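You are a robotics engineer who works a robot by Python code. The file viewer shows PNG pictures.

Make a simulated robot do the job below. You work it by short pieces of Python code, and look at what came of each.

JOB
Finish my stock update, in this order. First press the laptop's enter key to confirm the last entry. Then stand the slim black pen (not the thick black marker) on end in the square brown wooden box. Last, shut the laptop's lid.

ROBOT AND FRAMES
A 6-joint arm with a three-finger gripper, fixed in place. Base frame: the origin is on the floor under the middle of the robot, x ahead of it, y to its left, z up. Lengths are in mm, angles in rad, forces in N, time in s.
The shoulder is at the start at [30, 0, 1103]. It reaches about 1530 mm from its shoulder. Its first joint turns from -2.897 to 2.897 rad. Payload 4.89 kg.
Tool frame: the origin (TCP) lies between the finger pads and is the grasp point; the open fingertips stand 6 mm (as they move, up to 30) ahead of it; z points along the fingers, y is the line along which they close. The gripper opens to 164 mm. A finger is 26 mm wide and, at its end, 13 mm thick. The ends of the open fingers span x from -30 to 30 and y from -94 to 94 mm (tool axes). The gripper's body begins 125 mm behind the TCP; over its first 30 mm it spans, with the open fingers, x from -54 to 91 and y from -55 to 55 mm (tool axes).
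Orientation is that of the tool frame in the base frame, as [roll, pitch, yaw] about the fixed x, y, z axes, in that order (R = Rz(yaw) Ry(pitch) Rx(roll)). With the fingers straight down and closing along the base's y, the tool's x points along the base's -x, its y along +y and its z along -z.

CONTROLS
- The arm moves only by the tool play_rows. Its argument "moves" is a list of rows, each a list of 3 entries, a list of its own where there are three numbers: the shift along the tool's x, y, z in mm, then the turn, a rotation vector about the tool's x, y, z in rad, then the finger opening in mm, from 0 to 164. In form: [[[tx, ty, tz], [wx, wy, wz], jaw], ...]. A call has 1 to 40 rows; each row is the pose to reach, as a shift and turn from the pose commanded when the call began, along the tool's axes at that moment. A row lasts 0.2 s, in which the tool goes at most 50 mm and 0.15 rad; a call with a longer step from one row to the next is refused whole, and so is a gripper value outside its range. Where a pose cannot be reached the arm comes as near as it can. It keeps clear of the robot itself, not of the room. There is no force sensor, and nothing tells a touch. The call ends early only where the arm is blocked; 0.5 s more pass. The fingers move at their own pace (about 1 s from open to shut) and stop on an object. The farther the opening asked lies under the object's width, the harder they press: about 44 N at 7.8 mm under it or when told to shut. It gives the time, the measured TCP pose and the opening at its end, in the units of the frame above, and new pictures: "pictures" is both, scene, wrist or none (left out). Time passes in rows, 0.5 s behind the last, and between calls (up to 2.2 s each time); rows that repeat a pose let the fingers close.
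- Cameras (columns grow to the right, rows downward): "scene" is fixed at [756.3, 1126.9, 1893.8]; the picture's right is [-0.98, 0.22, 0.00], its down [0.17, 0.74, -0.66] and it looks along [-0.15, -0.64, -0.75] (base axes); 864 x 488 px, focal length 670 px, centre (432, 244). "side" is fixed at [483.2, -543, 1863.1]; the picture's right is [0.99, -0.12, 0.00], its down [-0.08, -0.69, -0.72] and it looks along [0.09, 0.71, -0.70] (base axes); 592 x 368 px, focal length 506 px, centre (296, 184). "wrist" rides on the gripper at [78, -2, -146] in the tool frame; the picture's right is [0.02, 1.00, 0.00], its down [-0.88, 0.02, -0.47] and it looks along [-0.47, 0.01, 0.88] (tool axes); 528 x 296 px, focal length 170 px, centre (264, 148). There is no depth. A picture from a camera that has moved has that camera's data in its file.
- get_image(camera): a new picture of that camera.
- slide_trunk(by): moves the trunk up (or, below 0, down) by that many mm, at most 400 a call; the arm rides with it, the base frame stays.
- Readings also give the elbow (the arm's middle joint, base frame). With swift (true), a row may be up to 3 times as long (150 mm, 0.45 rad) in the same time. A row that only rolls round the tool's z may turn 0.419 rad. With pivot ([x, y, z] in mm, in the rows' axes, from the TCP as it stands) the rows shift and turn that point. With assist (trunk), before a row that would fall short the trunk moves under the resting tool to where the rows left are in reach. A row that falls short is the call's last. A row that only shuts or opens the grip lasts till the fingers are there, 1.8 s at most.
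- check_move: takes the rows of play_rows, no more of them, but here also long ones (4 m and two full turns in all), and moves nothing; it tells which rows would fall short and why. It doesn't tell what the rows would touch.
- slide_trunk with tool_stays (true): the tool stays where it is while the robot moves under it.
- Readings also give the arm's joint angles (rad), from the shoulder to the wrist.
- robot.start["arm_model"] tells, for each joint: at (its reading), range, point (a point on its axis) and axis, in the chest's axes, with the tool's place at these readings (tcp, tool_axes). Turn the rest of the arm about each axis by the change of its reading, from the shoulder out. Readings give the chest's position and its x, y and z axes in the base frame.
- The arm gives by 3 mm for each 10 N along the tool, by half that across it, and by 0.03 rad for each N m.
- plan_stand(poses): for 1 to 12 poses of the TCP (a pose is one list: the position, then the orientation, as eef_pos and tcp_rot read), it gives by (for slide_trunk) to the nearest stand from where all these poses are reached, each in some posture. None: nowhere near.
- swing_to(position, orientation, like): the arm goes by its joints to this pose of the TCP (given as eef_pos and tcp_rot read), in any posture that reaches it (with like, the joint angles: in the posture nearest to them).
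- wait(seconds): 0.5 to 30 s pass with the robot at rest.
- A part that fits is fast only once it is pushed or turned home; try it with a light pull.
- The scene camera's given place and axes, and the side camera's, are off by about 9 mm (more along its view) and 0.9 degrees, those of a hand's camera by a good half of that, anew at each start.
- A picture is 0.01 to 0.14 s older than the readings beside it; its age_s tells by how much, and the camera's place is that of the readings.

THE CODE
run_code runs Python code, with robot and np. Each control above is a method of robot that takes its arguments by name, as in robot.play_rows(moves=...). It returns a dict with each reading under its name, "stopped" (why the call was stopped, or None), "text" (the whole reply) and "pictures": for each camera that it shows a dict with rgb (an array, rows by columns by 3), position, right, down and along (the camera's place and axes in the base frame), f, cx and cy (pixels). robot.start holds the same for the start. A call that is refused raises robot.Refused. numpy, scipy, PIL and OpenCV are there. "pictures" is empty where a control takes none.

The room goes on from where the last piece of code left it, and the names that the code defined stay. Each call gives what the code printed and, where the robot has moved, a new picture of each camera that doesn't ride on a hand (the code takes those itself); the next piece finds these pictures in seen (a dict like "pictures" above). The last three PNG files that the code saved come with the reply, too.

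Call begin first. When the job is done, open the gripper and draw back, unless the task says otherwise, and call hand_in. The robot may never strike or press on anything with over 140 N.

Request:
begin()

```text
The code runs in /workdir/runs/start0.
clock: 0.0
eef_pos: [259.9, 503.1, 1147.7]
tcp_rot: [3.139, 0.0, -3.141]
finger_gap: 163.7
joint angles: [-1.143, -0.056, 0.0, 2.047, 0.0, 1.571, 1.143]
elbow: [13.9, -29.6, 1694.7]
trunk travel left (down, up): [-150.0, 240.0]
chest position: [0.6, 0.0, 1103.1]
chest axes: [[1.0, -0.0002, 0.0], [0.0002, 1.0, 0.0], [0.0, 0.0, 1.0]]
at 0 s; pictures: scene, side
```

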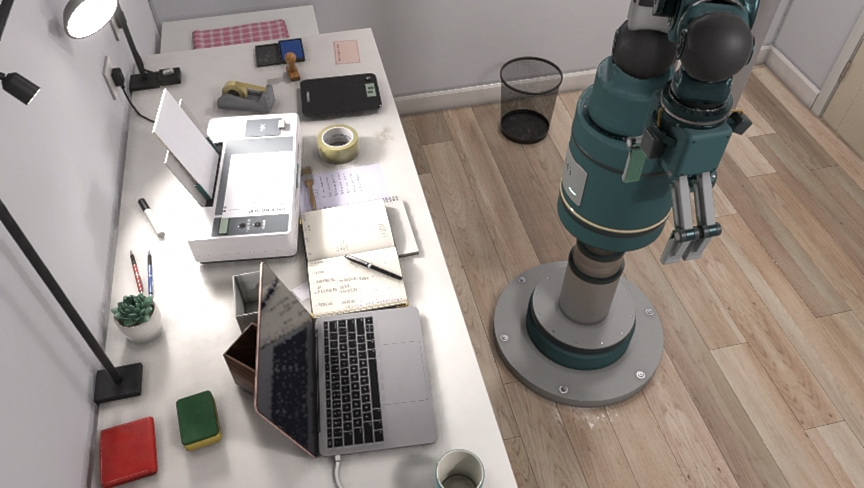

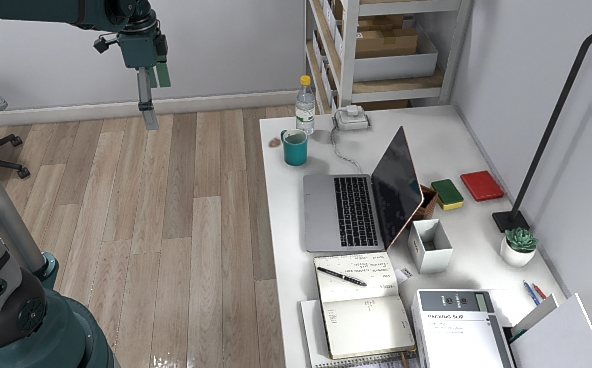

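```python
from PIL import Image
import cv2, json
print({k:v for k,v in robot.start.items() if k not in('pictures','text')})
for k,v in robot.start['pictures'].items():
    print(k,{a:b for a,b in v.items() if a!='rgb'})
def save(im,name,crop=None,s=2):
    if isinstance(im,dict): im=im['rgb']
    if crop: im=im[crop[1]:crop[3],crop[0]:crop[2]]
    Image.fromarray(cv2.resize(np.ascontiguousarray(im),None,fx=s,fy=s,interpolation=cv2.INTER_CUBIC)).save(name)
S0=robot.start['pictures']['scene'];D0=robot.start['pictures']['side']
save(S0,'a.png',(180,200,500,488),4)
save(D0,'b.png',(260,100,560,368),4)
w=robot.get_image(camera='wrist')
print(w.keys())
save(w['pictures']['wrist'],'c.png',None,2)
```

```text
{'stopped': None, 'clock': 0.0, 'eef_pos': [259.9, 503.1, 1147.7], 'tcp_rot': [3.139, 0.0, -3.141], 'finger_gap': 163.7, 'joint angles': [-1.143, -0.056, 0.0, 2.047, 0.0, 1.571, 1.143], 'elbow': [13.9, -29.6, 1694.7], 'trunk travel left (down, up)': [-150.0, 240.0], 'chest position': [0.6, 0.0, 1103.1], 'chest axes': [[1.0, -0.0002, 0.0], [0.0002, 1.0, 0.0], [0.0, 0.0, 1.0]], 'arm_model': {'at': [-1.14337, -0.05603, 0.0, 2.04745, 0.0, 1.5708, 1.14354], 'range': [[-2.86234, 2.86234], [-0.90757, 1.46608], [0.0, 0.0], [0.48869, 2.9147], [-2.86234, 2.86234], [-2.00713, 2.00713], [-3.00197, 3.00197]], 'point': [[30.0, 0.0, -178.0], [30.0, 0.0, 0.0], [25.9, -9.0, 177.6], [16.3, -30.2, 591.9], [217.8, 412.3, 340.8], [259.3, 503.3, 340.8], [259.3, 503.3, 275.8]], 'axis': [[0.0, 0.0, -1.0], [0.0, 0.0, 0.0], [0.0, 0.0, 0.0], [0.0, 0.0, 0.0], [0.4145, 0.9101, 0.0], [-0.91, 0.4145, 0.0], [0.0, 0.0, -1.0]], 'slides': [False, False, False, False, False, False, False], 'tcp': [259.3, 503.3, 43.8], 'tool_axes': [[-1.0, 0.0002, 0.0], [0.0002, 1.0, 0.0], [0.0, 0.0, -1.0]]}}
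scene {'position': array([ 756.3, 1126.9, 1893.8]), 'right': array([-0.9752,  0.2211,  0.    ]), 'down': array([ 0.1667,  0.7353, -0.6569]), 'along': array([-0.1453, -0.6407, -0.7539]), 'f': 670.4, 'cx': 432.0, 'cy': 244.0, 'age_s': 0.015}
wrist {'position': array([ 181.7,  501.8, 1292.4]), 'right': array([-0.0223,  0.9998,  0.0022]), 'down': array([0.8807, 0.0186, 0.4733]), 'along': array([ 0.4732,  0.0125, -0.8809]), 'f': 170.0, 'cx': 264.0, 'cy': 148.0, 'age_s': 0.023}
side {'position': array([ 483.2, -543. , 1863.1]), 'right': array([ 0.9927, -0.1206,  0.    ]), 'down': array([-0.084 , -0.6912, -0.7178]), 'along': array([ 0.0866,  0.7125, -0.6963]), 'f': 505.5, 'cx': 296.0, 'cy': 184.0, 'age_s': 0.041}
dict_keys(['stopped', 'text', 'taken', 'pictures'])
at 0 s; pictures: a.png, b.png, c.png
```

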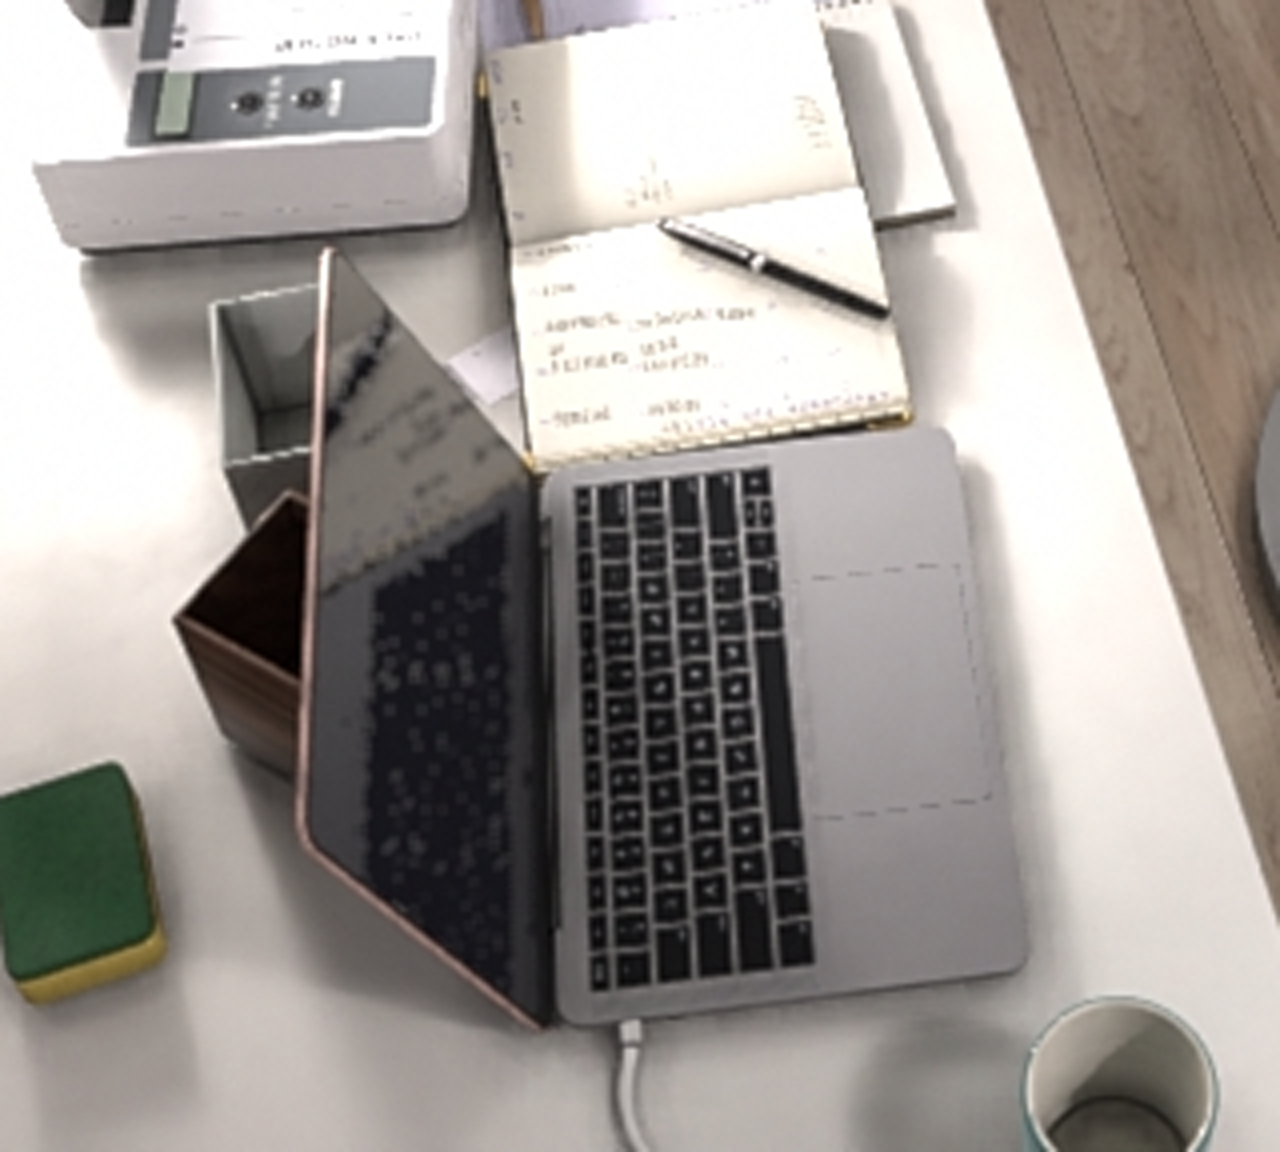

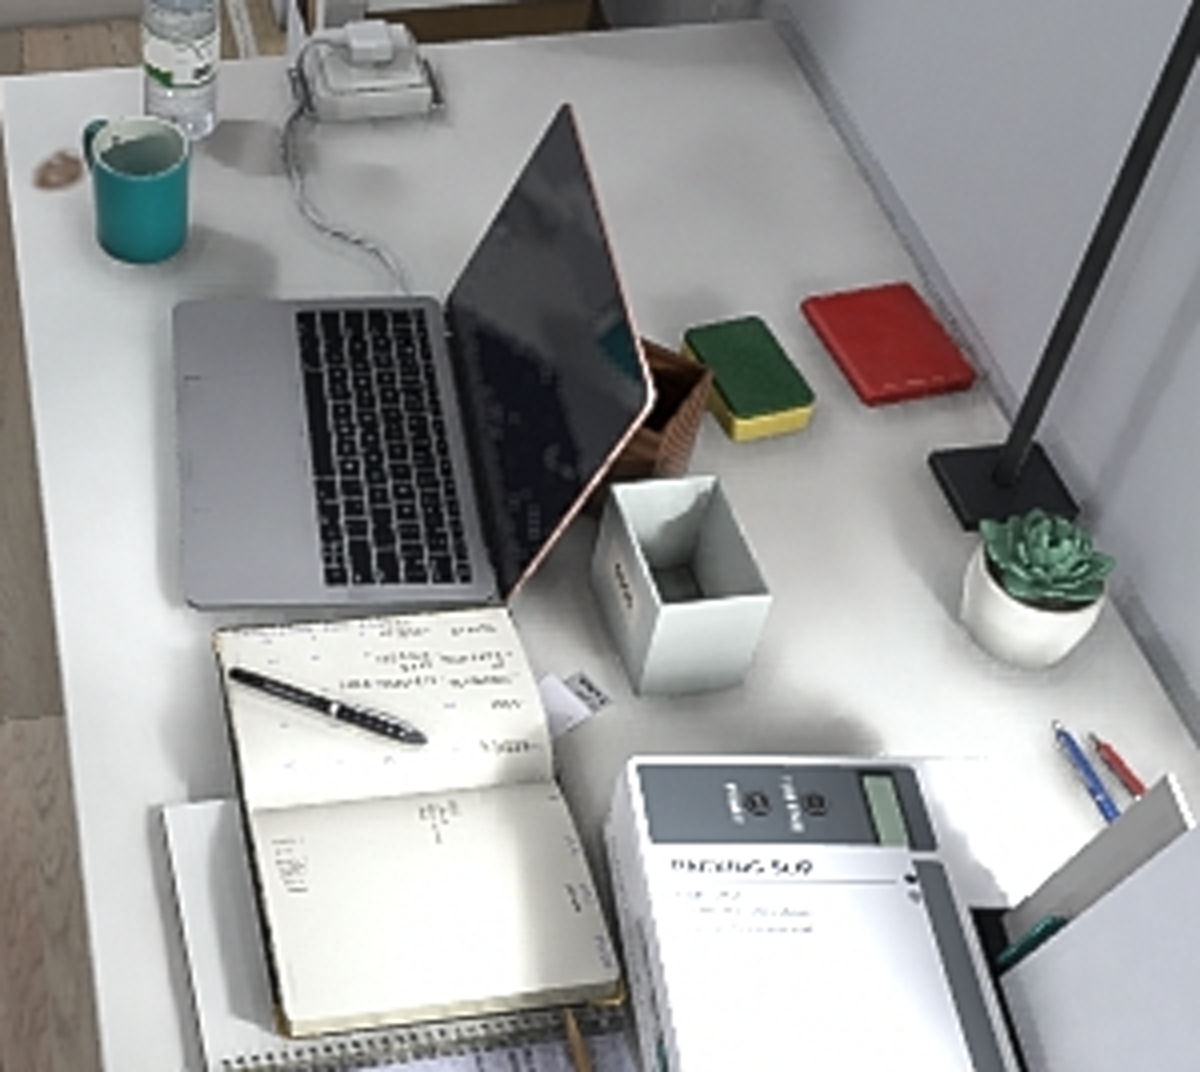

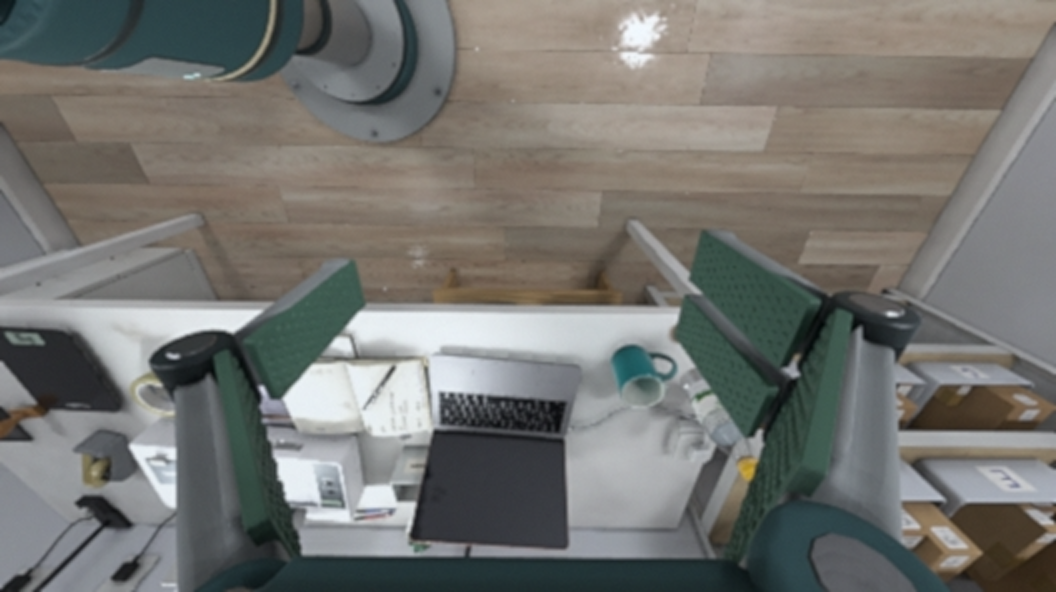

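```python
from scipy.spatial.transform import Rotation as Rot
np.set_printoptions(precision=2,suppress=True,linewidth=160)
def ray(c,u,v):
    d=c['along']+c['right']*(u-c['cx'])/c['f']+c['down']*(v-c['cy'])/c['f']
    return np.array(c['position'],float),d/np.linalg.norm(d)
def tri(*obs):
    A=np.zeros((3,3));b=np.zeros(3);rs=[]
    for c,u,v in obs:
        o,d=ray(c,u,v);M=np.eye(3)-np.outer(d,d);A+=M;b+=M@o;rs.append((o,M))
    p=np.linalg.solve(A,b)
    return p,np.array([np.linalg.norm(M@(p-o)) for o,M in rs])
def onz(c,u,v,z):
    o,d=ray(c,u,v);return o+d*(z-o[2])/d[2]
def proj(c,p):
    q=np.array(p,float)-c['position'];z=q@c['along']
    return np.array([c['cx']+c['f']*(q@c['right'])/z,c['cy']+c['f']*(q@c['down'])/z])
def A_(u,v): return (S0,180+u/4,200+v/4)
def B_(u,v): return (D0,260+u/4,100+v/4)
for n,a,b in [('base FR',(950,428),(185,605)),('base FL',(1030,970),(175,300)),('lid R',(328,248),(655,400)),('lid L',(300,845),(567,103)),
 ('pen tip',(660,222),(427,742)),('pen end',(888,315),(230,673)),('box',(175,622),(712,372)),('box2',(290,493),(660,435)),('kb FR',(770,466),(325,586)),('kb FL',(815,964),(296,311)),('kb BL',(590,992),(425,310)),('kb BR',(574,487),(471,582)),
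 ('white1',(212,304),(770,596)),('white2',(226,463),(716,477)),('nb',(910,418),(215,632))]:
    print(n,*tri(A_(*a),B_(*b)))
```

```text
base FR [610.86 322.09 756.28] [6.01 6.01]
base FL [640.97 623.06 762.35] [8.78 8.78]
lid R [896.95 294.34 950.08] [10.61 10.61]
lid L [923.95 594.54 951.82] [9.89 9.89]
pen tip [741.97 172.33 784.64] [8.93 8.93]
pen end [630.32 251.75 769.53] [6.86 6.86]
box [992.42 410.47 846.92] [11.3 11.3]
box2 [936.91 353.49 850.07] [10.62 10.62]
kb FR [707.84 325.44 757.91] [7.77 7.77]
kb FL [734.03 598.54 761.97] [9.12 9.12]
kb BL [834.72 588.05 760.54] [10.35 10.35]
kb BR [808.35 315.78 758.43] [8.66 8.66]
white1 [970.9  219.12 837.02] [9.93 9.93]
white2 [967.75 320.78 838.96] [10.67 10.67]
nb [629.05 304.   746.4 ] [6.35 6.35]
at 0 s; pictures: none, as the robot has not moved
```

```python
ST={'pos':np.array(robot.start['eef_pos']),'R':Rot.from_euler('xyz',robot.start['tcp_rot']),'jaw':164.}
RD=Rot.from_matrix(np.diag([-1.,1,-1]))
CMD={'p':np.array([259.9,503.1,1147.7]),'R':Rot.from_euler('xyz',robot.start['tcp_rot']),'jaw':164.}
LOG=[]
def upd(r):
    ST['pos']=np.array(r['eef_pos']);ST['R']=Rot.from_euler('xyz',r['tcp_rot']);ST['gap']=r['finger_gap'];ST['r']=r
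def rows_for(poses):
    R0=CMD['R'];p0=CMD['p']
    return [[list(map(float,R0.inv().apply(p-p0))),list(map(float,(R0.inv()*R).as_rotvec())),float(j)] for p,R,j in poses]
def play(poses,pics='none',verbose=True):
    for i in range(0,len(poses),40):
        ch=poses[i:i+40]
        kw={} if pics=='none' else {'pictures':pics}
        r=robot.play_rows(moves=rows_for(ch),**kw)
        upd(r)
        CMD['p'],CMD['R'],CMD['jaw']=np.array(ch[-1][0],float),ch[-1][1],ch[-1][2]
        if r['stopped']:
            print('STOPPED',r['stopped'],r['text']);CMD['p']=ST['pos'].copy();CMD['R']=ST['R'];break
    if verbose: print('t',r['clock'],'pos',ST['pos'],'err',ST['pos']-CMD['p'],'roterr',np.round((ST['R']*CMD['R'].inv()).as_rotvec()*1000,1),'gap',r['finger_gap'])
    return r
def path(p0,R0,p,R,jaw,step=35,astep=0.11):
    p=np.array(p,float);rv=(R0.inv()*R).as_rotvec()
    n=int(max(1,np.ceil(np.linalg.norm(p-p0)/step),np.ceil(np.linalg.norm(rv)/astep)))
    return [(p0+(p-p0)*k/n,R0*Rot.from_rotvec(rv*k/n),jaw) for k in range(1,n+1)]
def goto(p=None,R=None,jaw=None,step=35,astep=0.11,hold=1,pics='none',verbose=True):
    p=CMD['p'] if p is None else p;R=CMD['R'] if R is None else R;jaw=CMD['jaw'] if jaw is None else jaw
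    ps=path(CMD['p'],CMD['R'],p,R,jaw,step,astep);ps+= [ps[-1]]*hold
    return play(ps,pics,verbose)
def chk(p,R,jaw=None):
    r=robot.check_move(moves=rows_for([(np.array(p,float),R,CMD['jaw'] if jaw is None else jaw)]));print(r['text'])
W={}
def snap(name,s=2,cam='wrist'):
    c=robot.get_image(camera=cam)['pictures'][cam];c['tp']=ST['pos'].copy();c['tR']=ST['R'];W[name]=c
    if s: save(c,name+'.png',None,s)
    return c
chk([620,380,1050],RD)
goto([620,380,1100],RD)
print(ST['r']['text'])
snap('w1',3)
goto([700,330,1000],RD)
snap('w2',3)
```

```text
every row is in reach
t 2.9 pos [ 619.5  379.5 1097.8] err [-0.5 -0.5 -2.2] roterr [0.6 4.  1.6] gap 163.7
clock: 2.9
eef_pos: [619.5, 379.5, 1097.8]
tcp_rot: [3.141, -0.004, -3.14]
finger_gap: 163.7
joint angles: [-0.571, 0.229, 0.0, 2.119, 0.003, 1.573, 0.572]
elbow: [140.5, 71.8, 1679.4]
joints allow a turn about the tool's z of: [2.443, -3.491]
trunk travel left (down, up): [-150.0, 240.0]
chest position: [0.6, 0.0, 1103.1]
chest axes: [[1.0, -0.0001, 0.0001], [0.0001, 1.0, 0.0], [-0.0001, 0.0, 1.0]]
t 4.1 pos [ 700.9  330.2 1001.1] err [0.9 0.2 1.1] roterr [0.6 4.  1.6] gap 163.7
at 4 s; pictures: scene, side, w1.png, w2.png
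```

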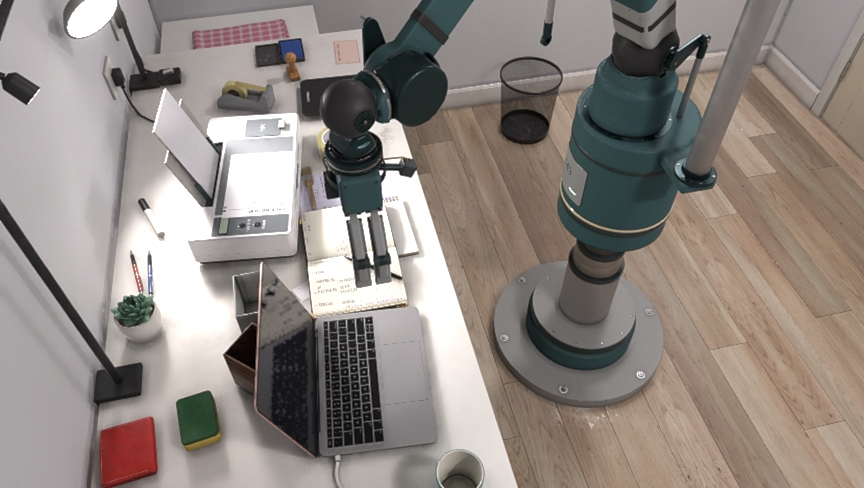

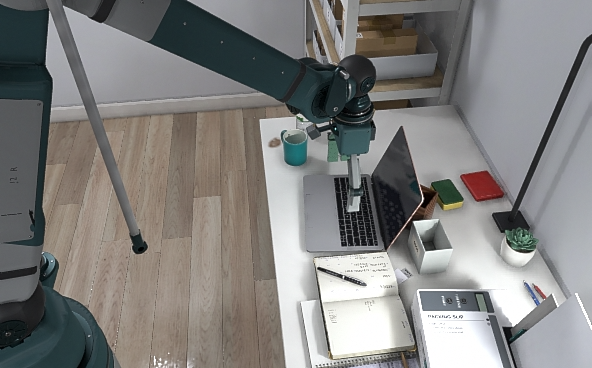

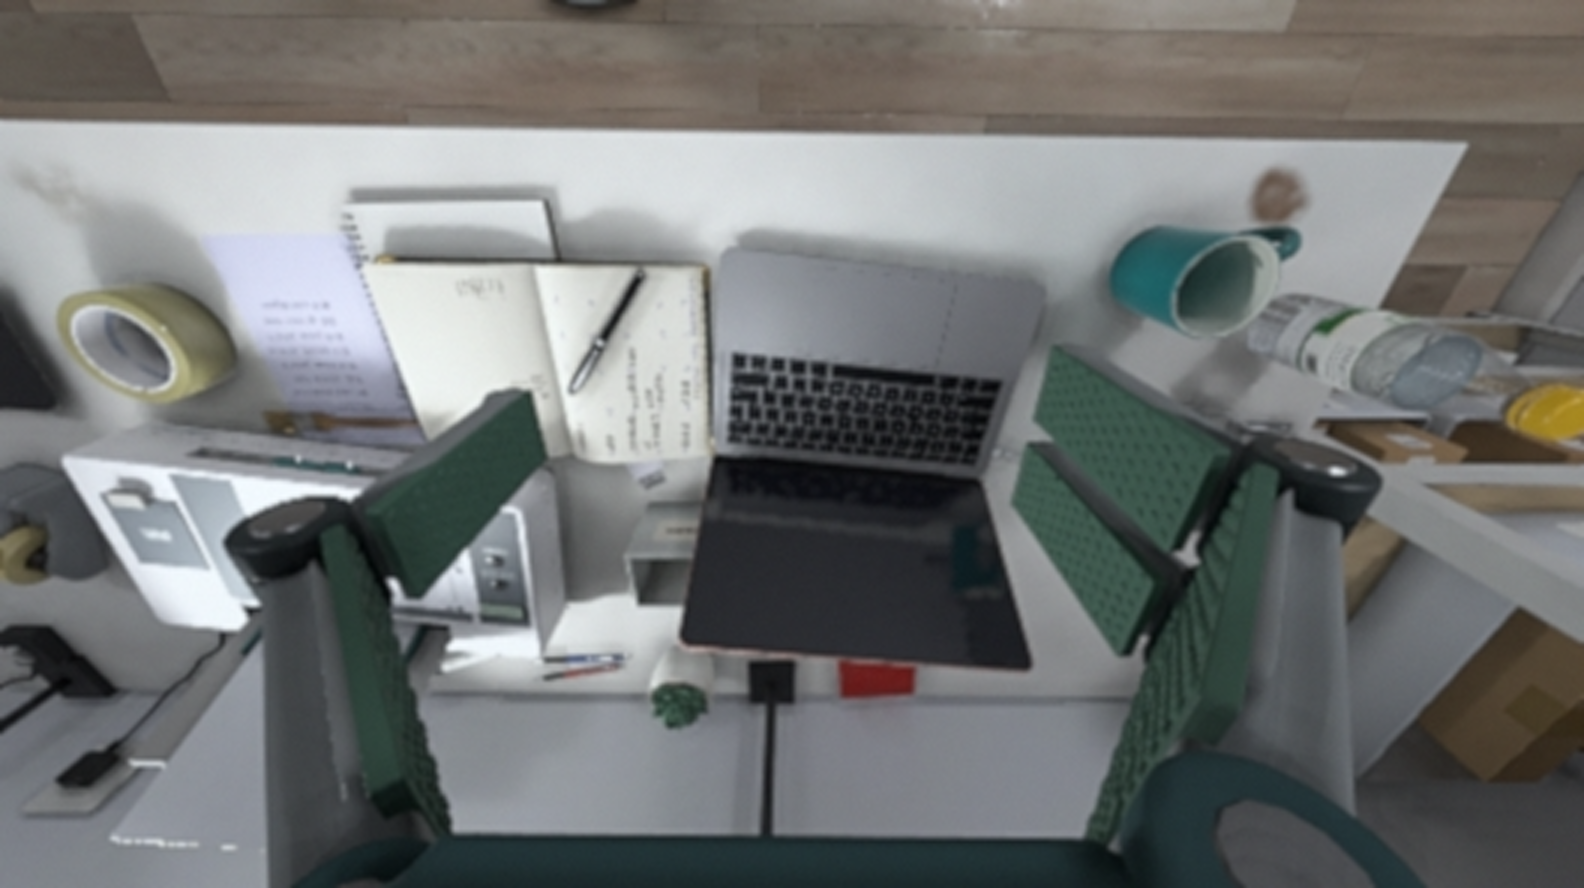

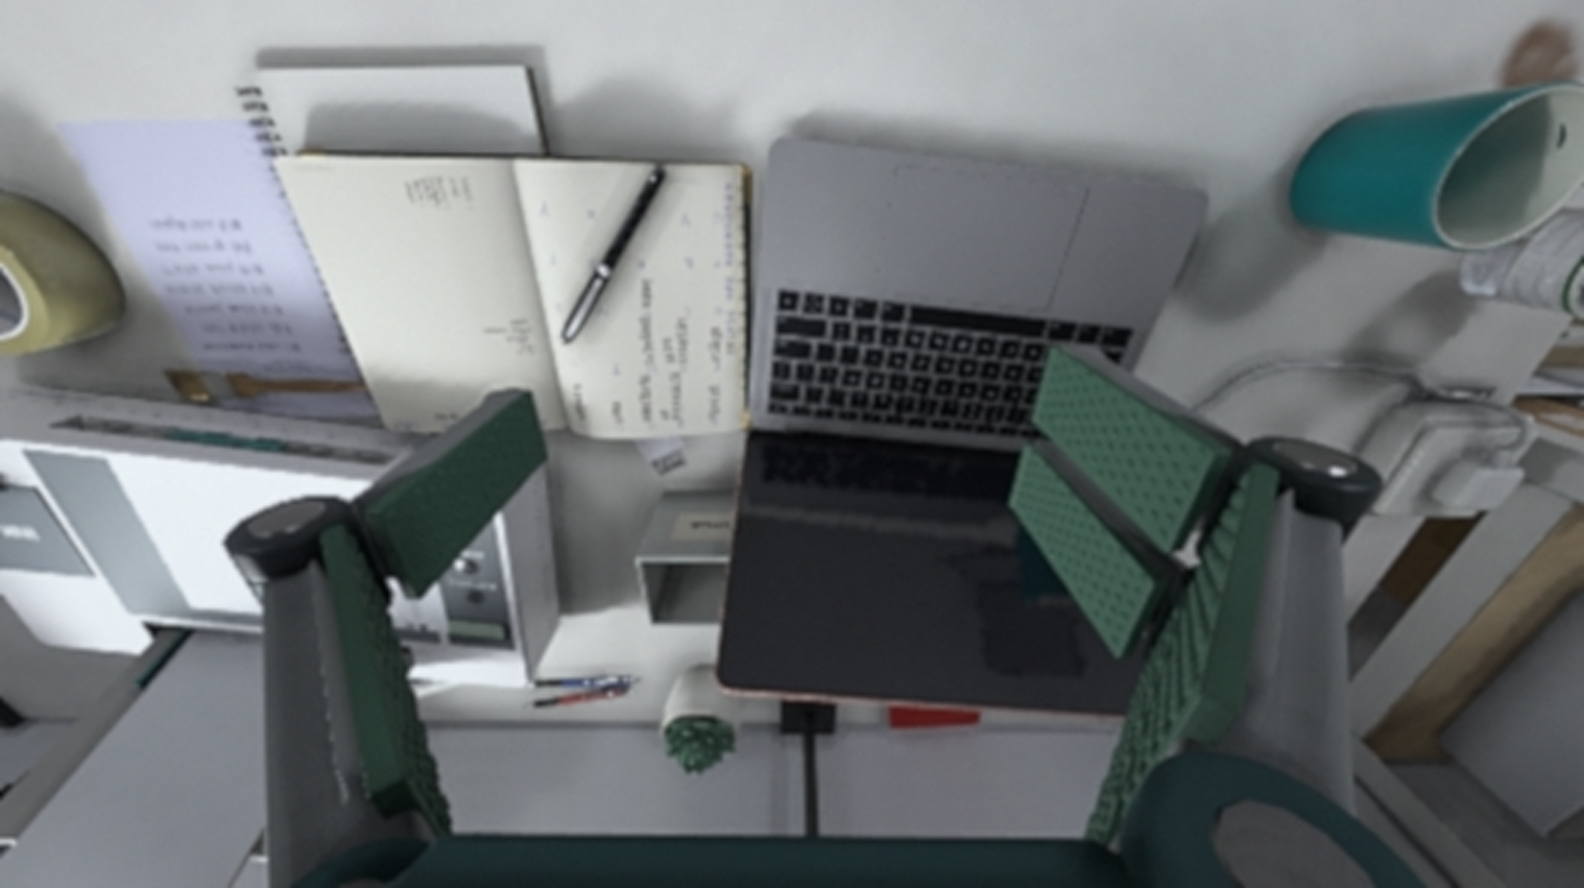

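```python
def RY(deg): return Rot.from_euler('z',deg,degrees=True)*RD
goto([740,370,850],RY(0));snap('w3',3)
goto([700,400,860],RY(45));snap('w4',0)
goto([700,400,860],RY(90));snap('w5',3)
goto([690,350,900],RY(135));snap('w6',0)
goto([680,350,900],RY(180));snap('w7',3)
```

```text
t 5.6 pos [740.3 369.4 851.5] err [ 0.3 -0.6  1.5] roterr [-1.6  1.  -0.6] gap 164.2
t 7.6 pos [700.1 399.2 860.2] err [ 0.1 -0.8  0.2] roterr [-1.8 -3.2  0.2] gap 163.7
t 9.7 pos [699.6 398.8 859.8] err [-0.4 -1.2 -0.2] roterr [-6.  -2.6  3.8] gap 163.7
t 11.8 pos [688.4 350.1 899.5] err [-1.6  0.1 -0.5] roterr [ 2.5 -1.1  2.4] gap 163.7
t 13.9 pos [680.9 349.6 899.9] err [ 0.9 -0.4 -0.1] roterr [-4.6 -4.   3. ] gap 163.7
at 14 s; pictures: scene, side, w3.png, w5.png, w7.png
```

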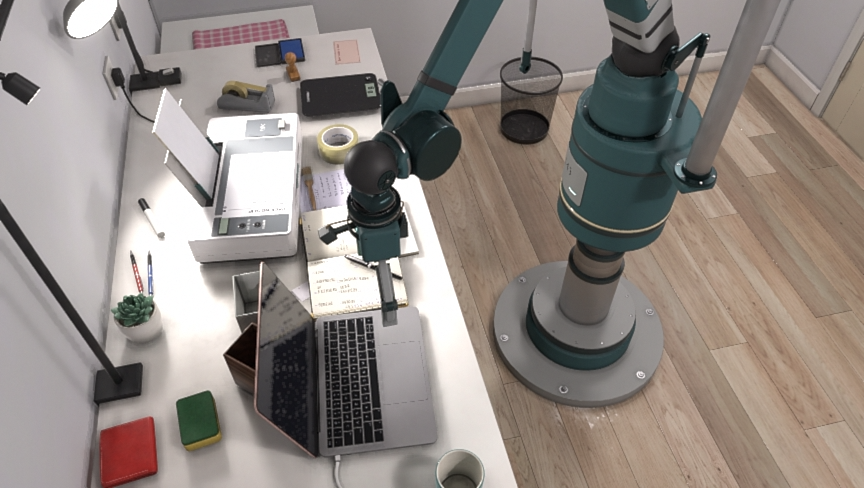

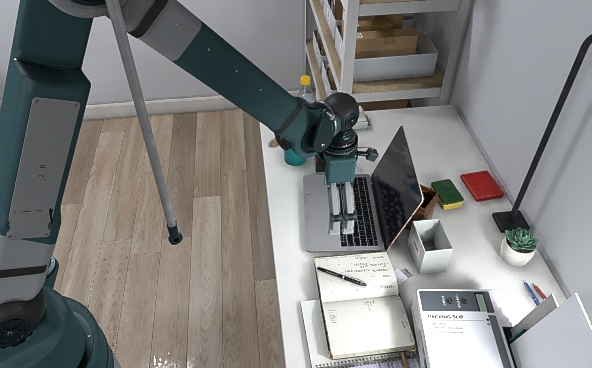

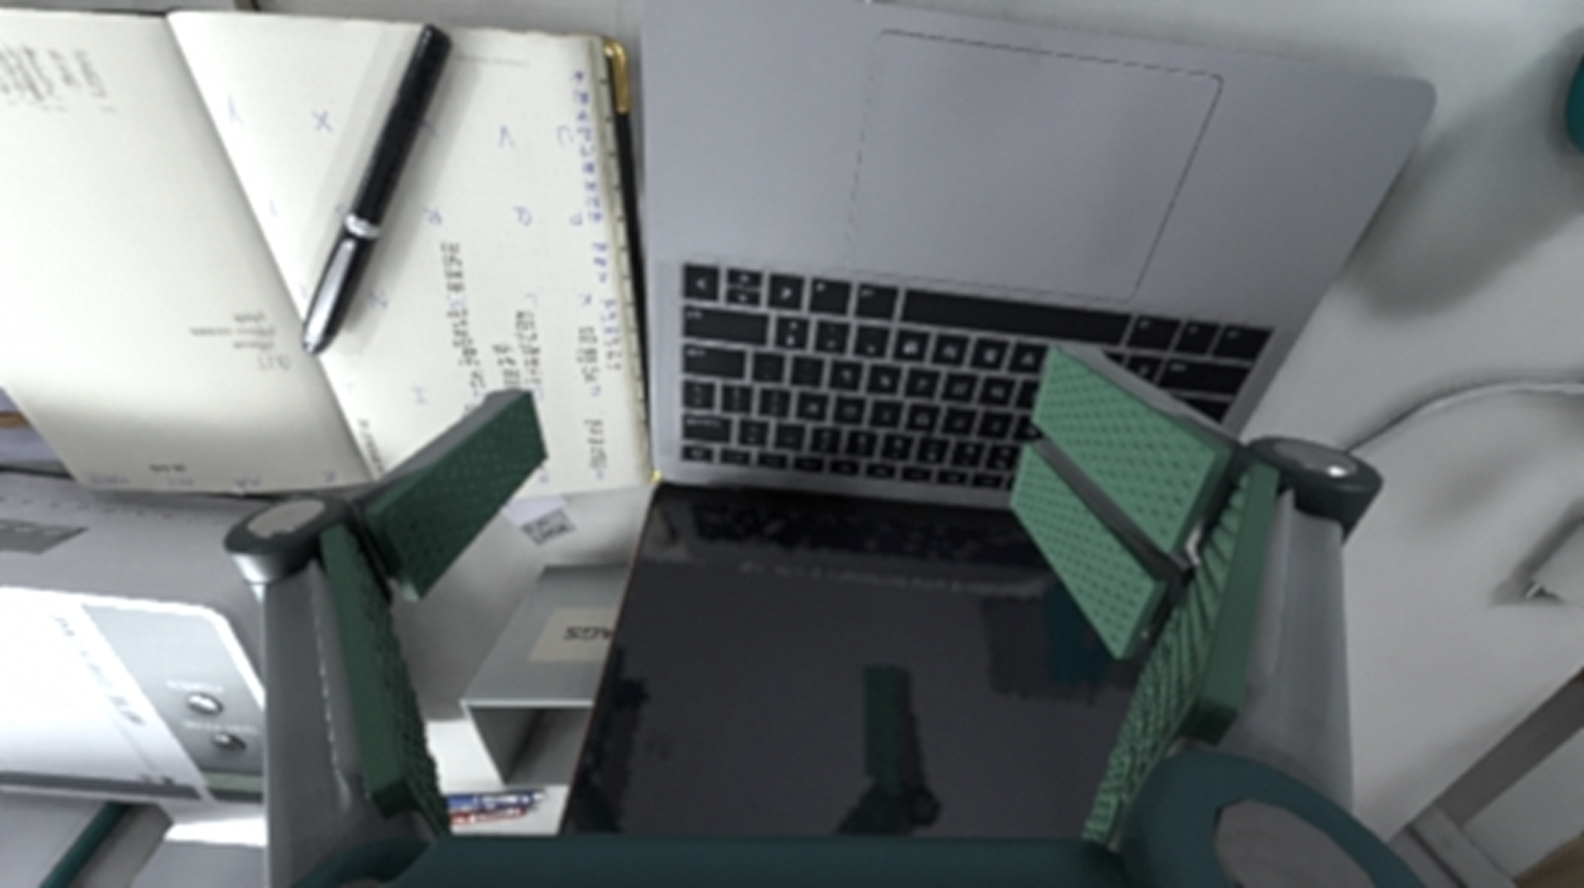

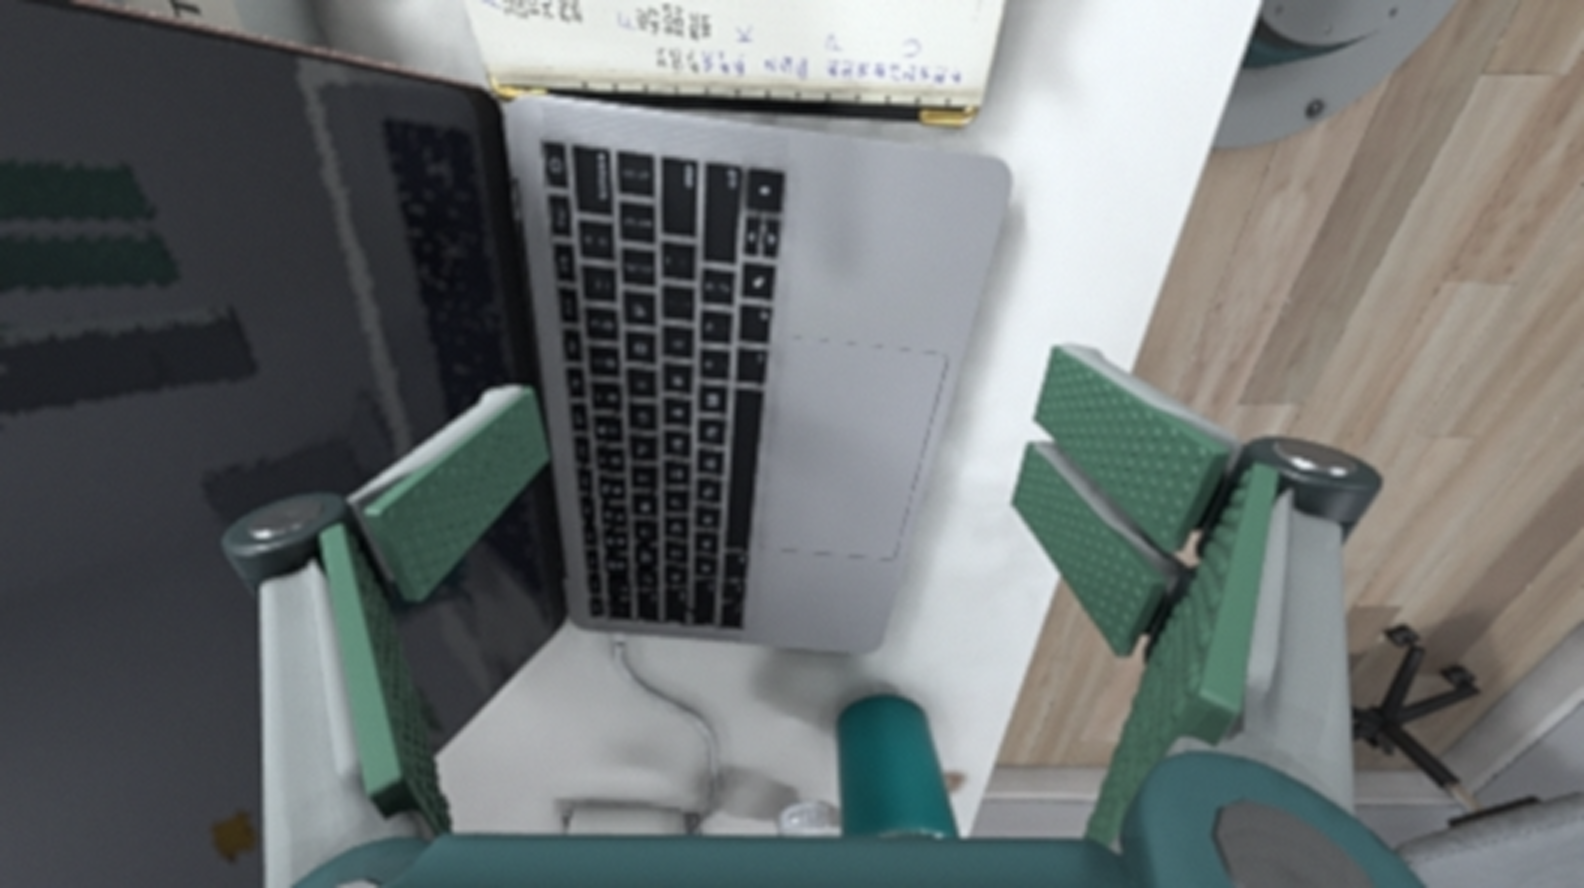

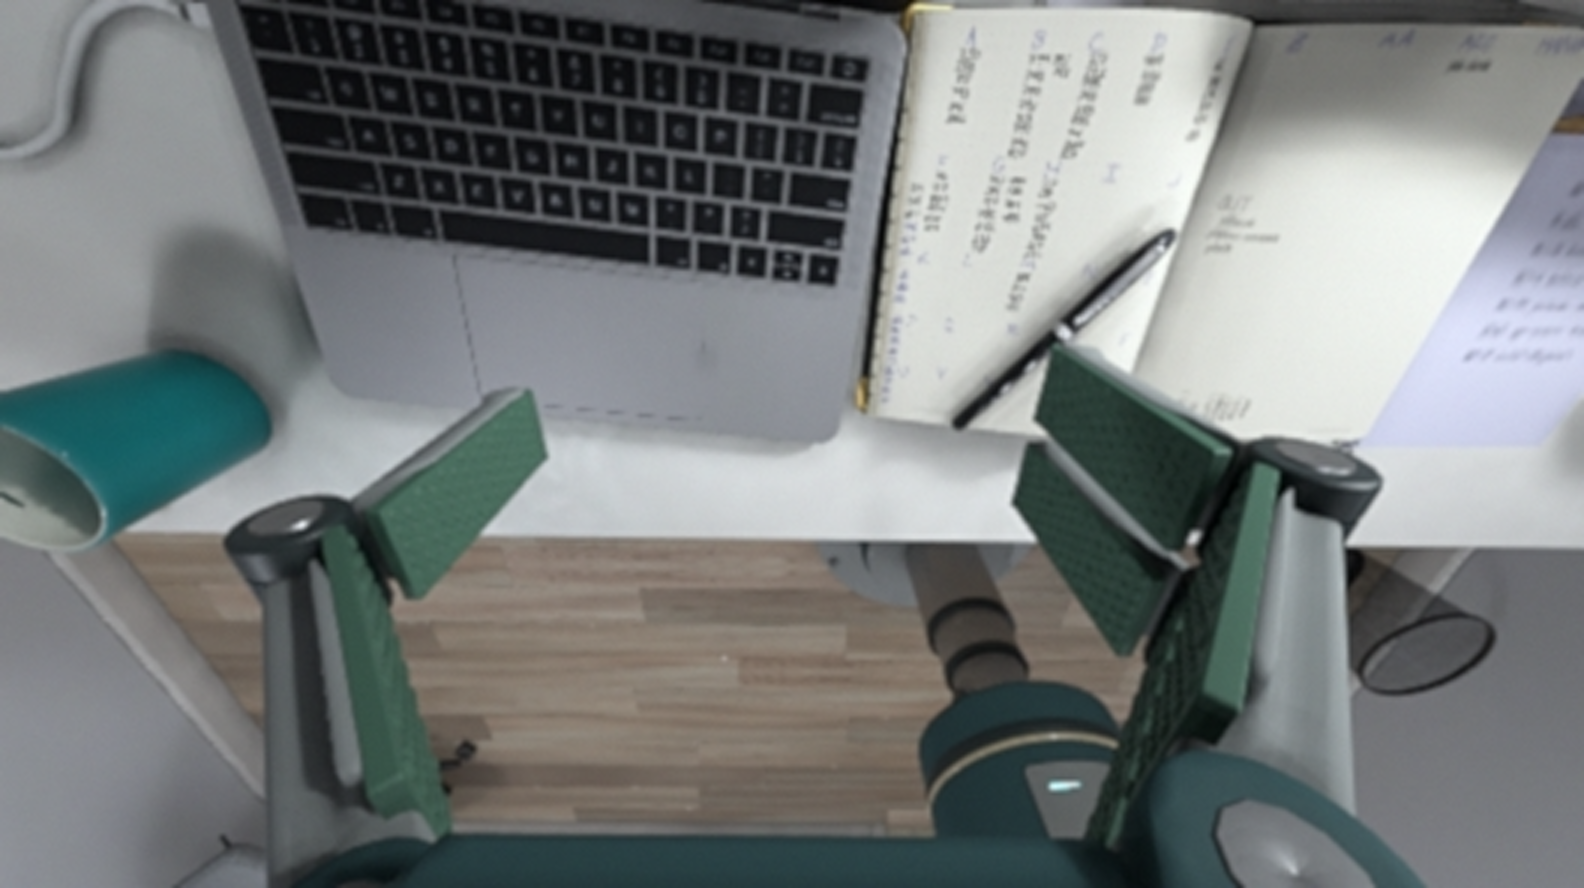

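```python
goto([690,380,880],RY(90));snap('w8',0)
goto([700,330,850],RY(0));snap('w9',0)
goto([700,350,860],RY(-45));snap('w10',0)
goto([700,330,860],RY(-90));snap('w11',3)
goto([690,330,950],RY(-120));snap('w12',0)
goto([760,420,1060],RY(-90));snap('w13',3)
goto([800,400,1100],RY(0));snap('w14',3)
for k,c in W.items():
    Rc=np.stack([c['right'],c['down'],c['along']],1)
    print(k,c['tR'].inv().apply(c['position']-c['tp']),np.round((c['tR'].inv()*Rot.from_matrix(Rc)).as_rotvec(),4).tolist())
```

```text
t 17.4 pos [688.6 379.  881.6] err [-1.4 -1.   1.6] roterr [-5.   1.6 -3.2] gap 164.3
t 20.8 pos [698.6 328.6 849.7] err [-1.4 -1.4 -0.3] roterr [ 1.6 -1.  -2.6] gap 163.4
t 22.7 pos [698.7 349.2 859.3] err [-1.3 -0.8 -0.7] roterr [-6.8  2.6 -3.2] gap 163.4
t 24.6 pos [699.1 328.3 859.8] err [-0.9 -1.7 -0.2] roterr [ 3.   0.6 -5.8] gap 164.0
t 26.1 pos [689.  328.7 949. ] err [-1.  -1.3 -1. ] roterr [-4.8 -0.2  0.8] gap 163.8
t 27.7 pos [ 757.8  419.4 1059.7] err [-2.2 -0.6 -0.3] roterr [-6.   2.6  2.2] gap 163.8
t 31.2 pos [ 798.7  398.5 1099.7] err [-1.3 -1.5 -0.3] roterr [-1.6 -2.  -1.6] gap 163.9
w1 [  78.59   -0.89 -146.79] [-0.3883, -0.3835, 1.5178]
w2 [  78.19   -0.69 -146.59] [-0.3895, -0.3815, 1.5172]
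w3 [  77.54   -1.38 -145.52] [-0.3892, -0.3819, 1.5158]
w4 [  76.57    0.41 -146.38] [-0.3893, -0.3828, 1.5152]
w5 [  77.78   -1.79 -146.13] [-0.3926, -0.3814, 1.5154]
w6 [  78.13   -1.25 -146.48] [-0.389, -0.3802, 1.5139]
w7 [  78.    -2.5 -146.4] [-0.3909, -0.3809, 1.5162]
w8 [  77.12   -2.91 -146.32] [-0.3898, -0.3799, 1.5147]
w9 [  78.25   -0.37 -146.18] [-0.3906, -0.3814, 1.5161]
w10 [  79.04   -1.36 -145.63] [-0.3907, -0.3805, 1.515]
w11 [  78.43   -1.54 -145.76] [-0.3892, -0.3829, 1.5161]
w12 [  78.68   -1.67 -146.72] [-0.3874, -0.3806, 1.5181]
w13 [  78.22   -1.71 -147.27] [-0.3896, -0.3813, 1.5171]
w14 [  77.91   -0.46 -145.16] [-0.3894, -0.3806, 1.5134]
at 31 s; pictures: scene, side, w11.png, w13.png, w14.png
```

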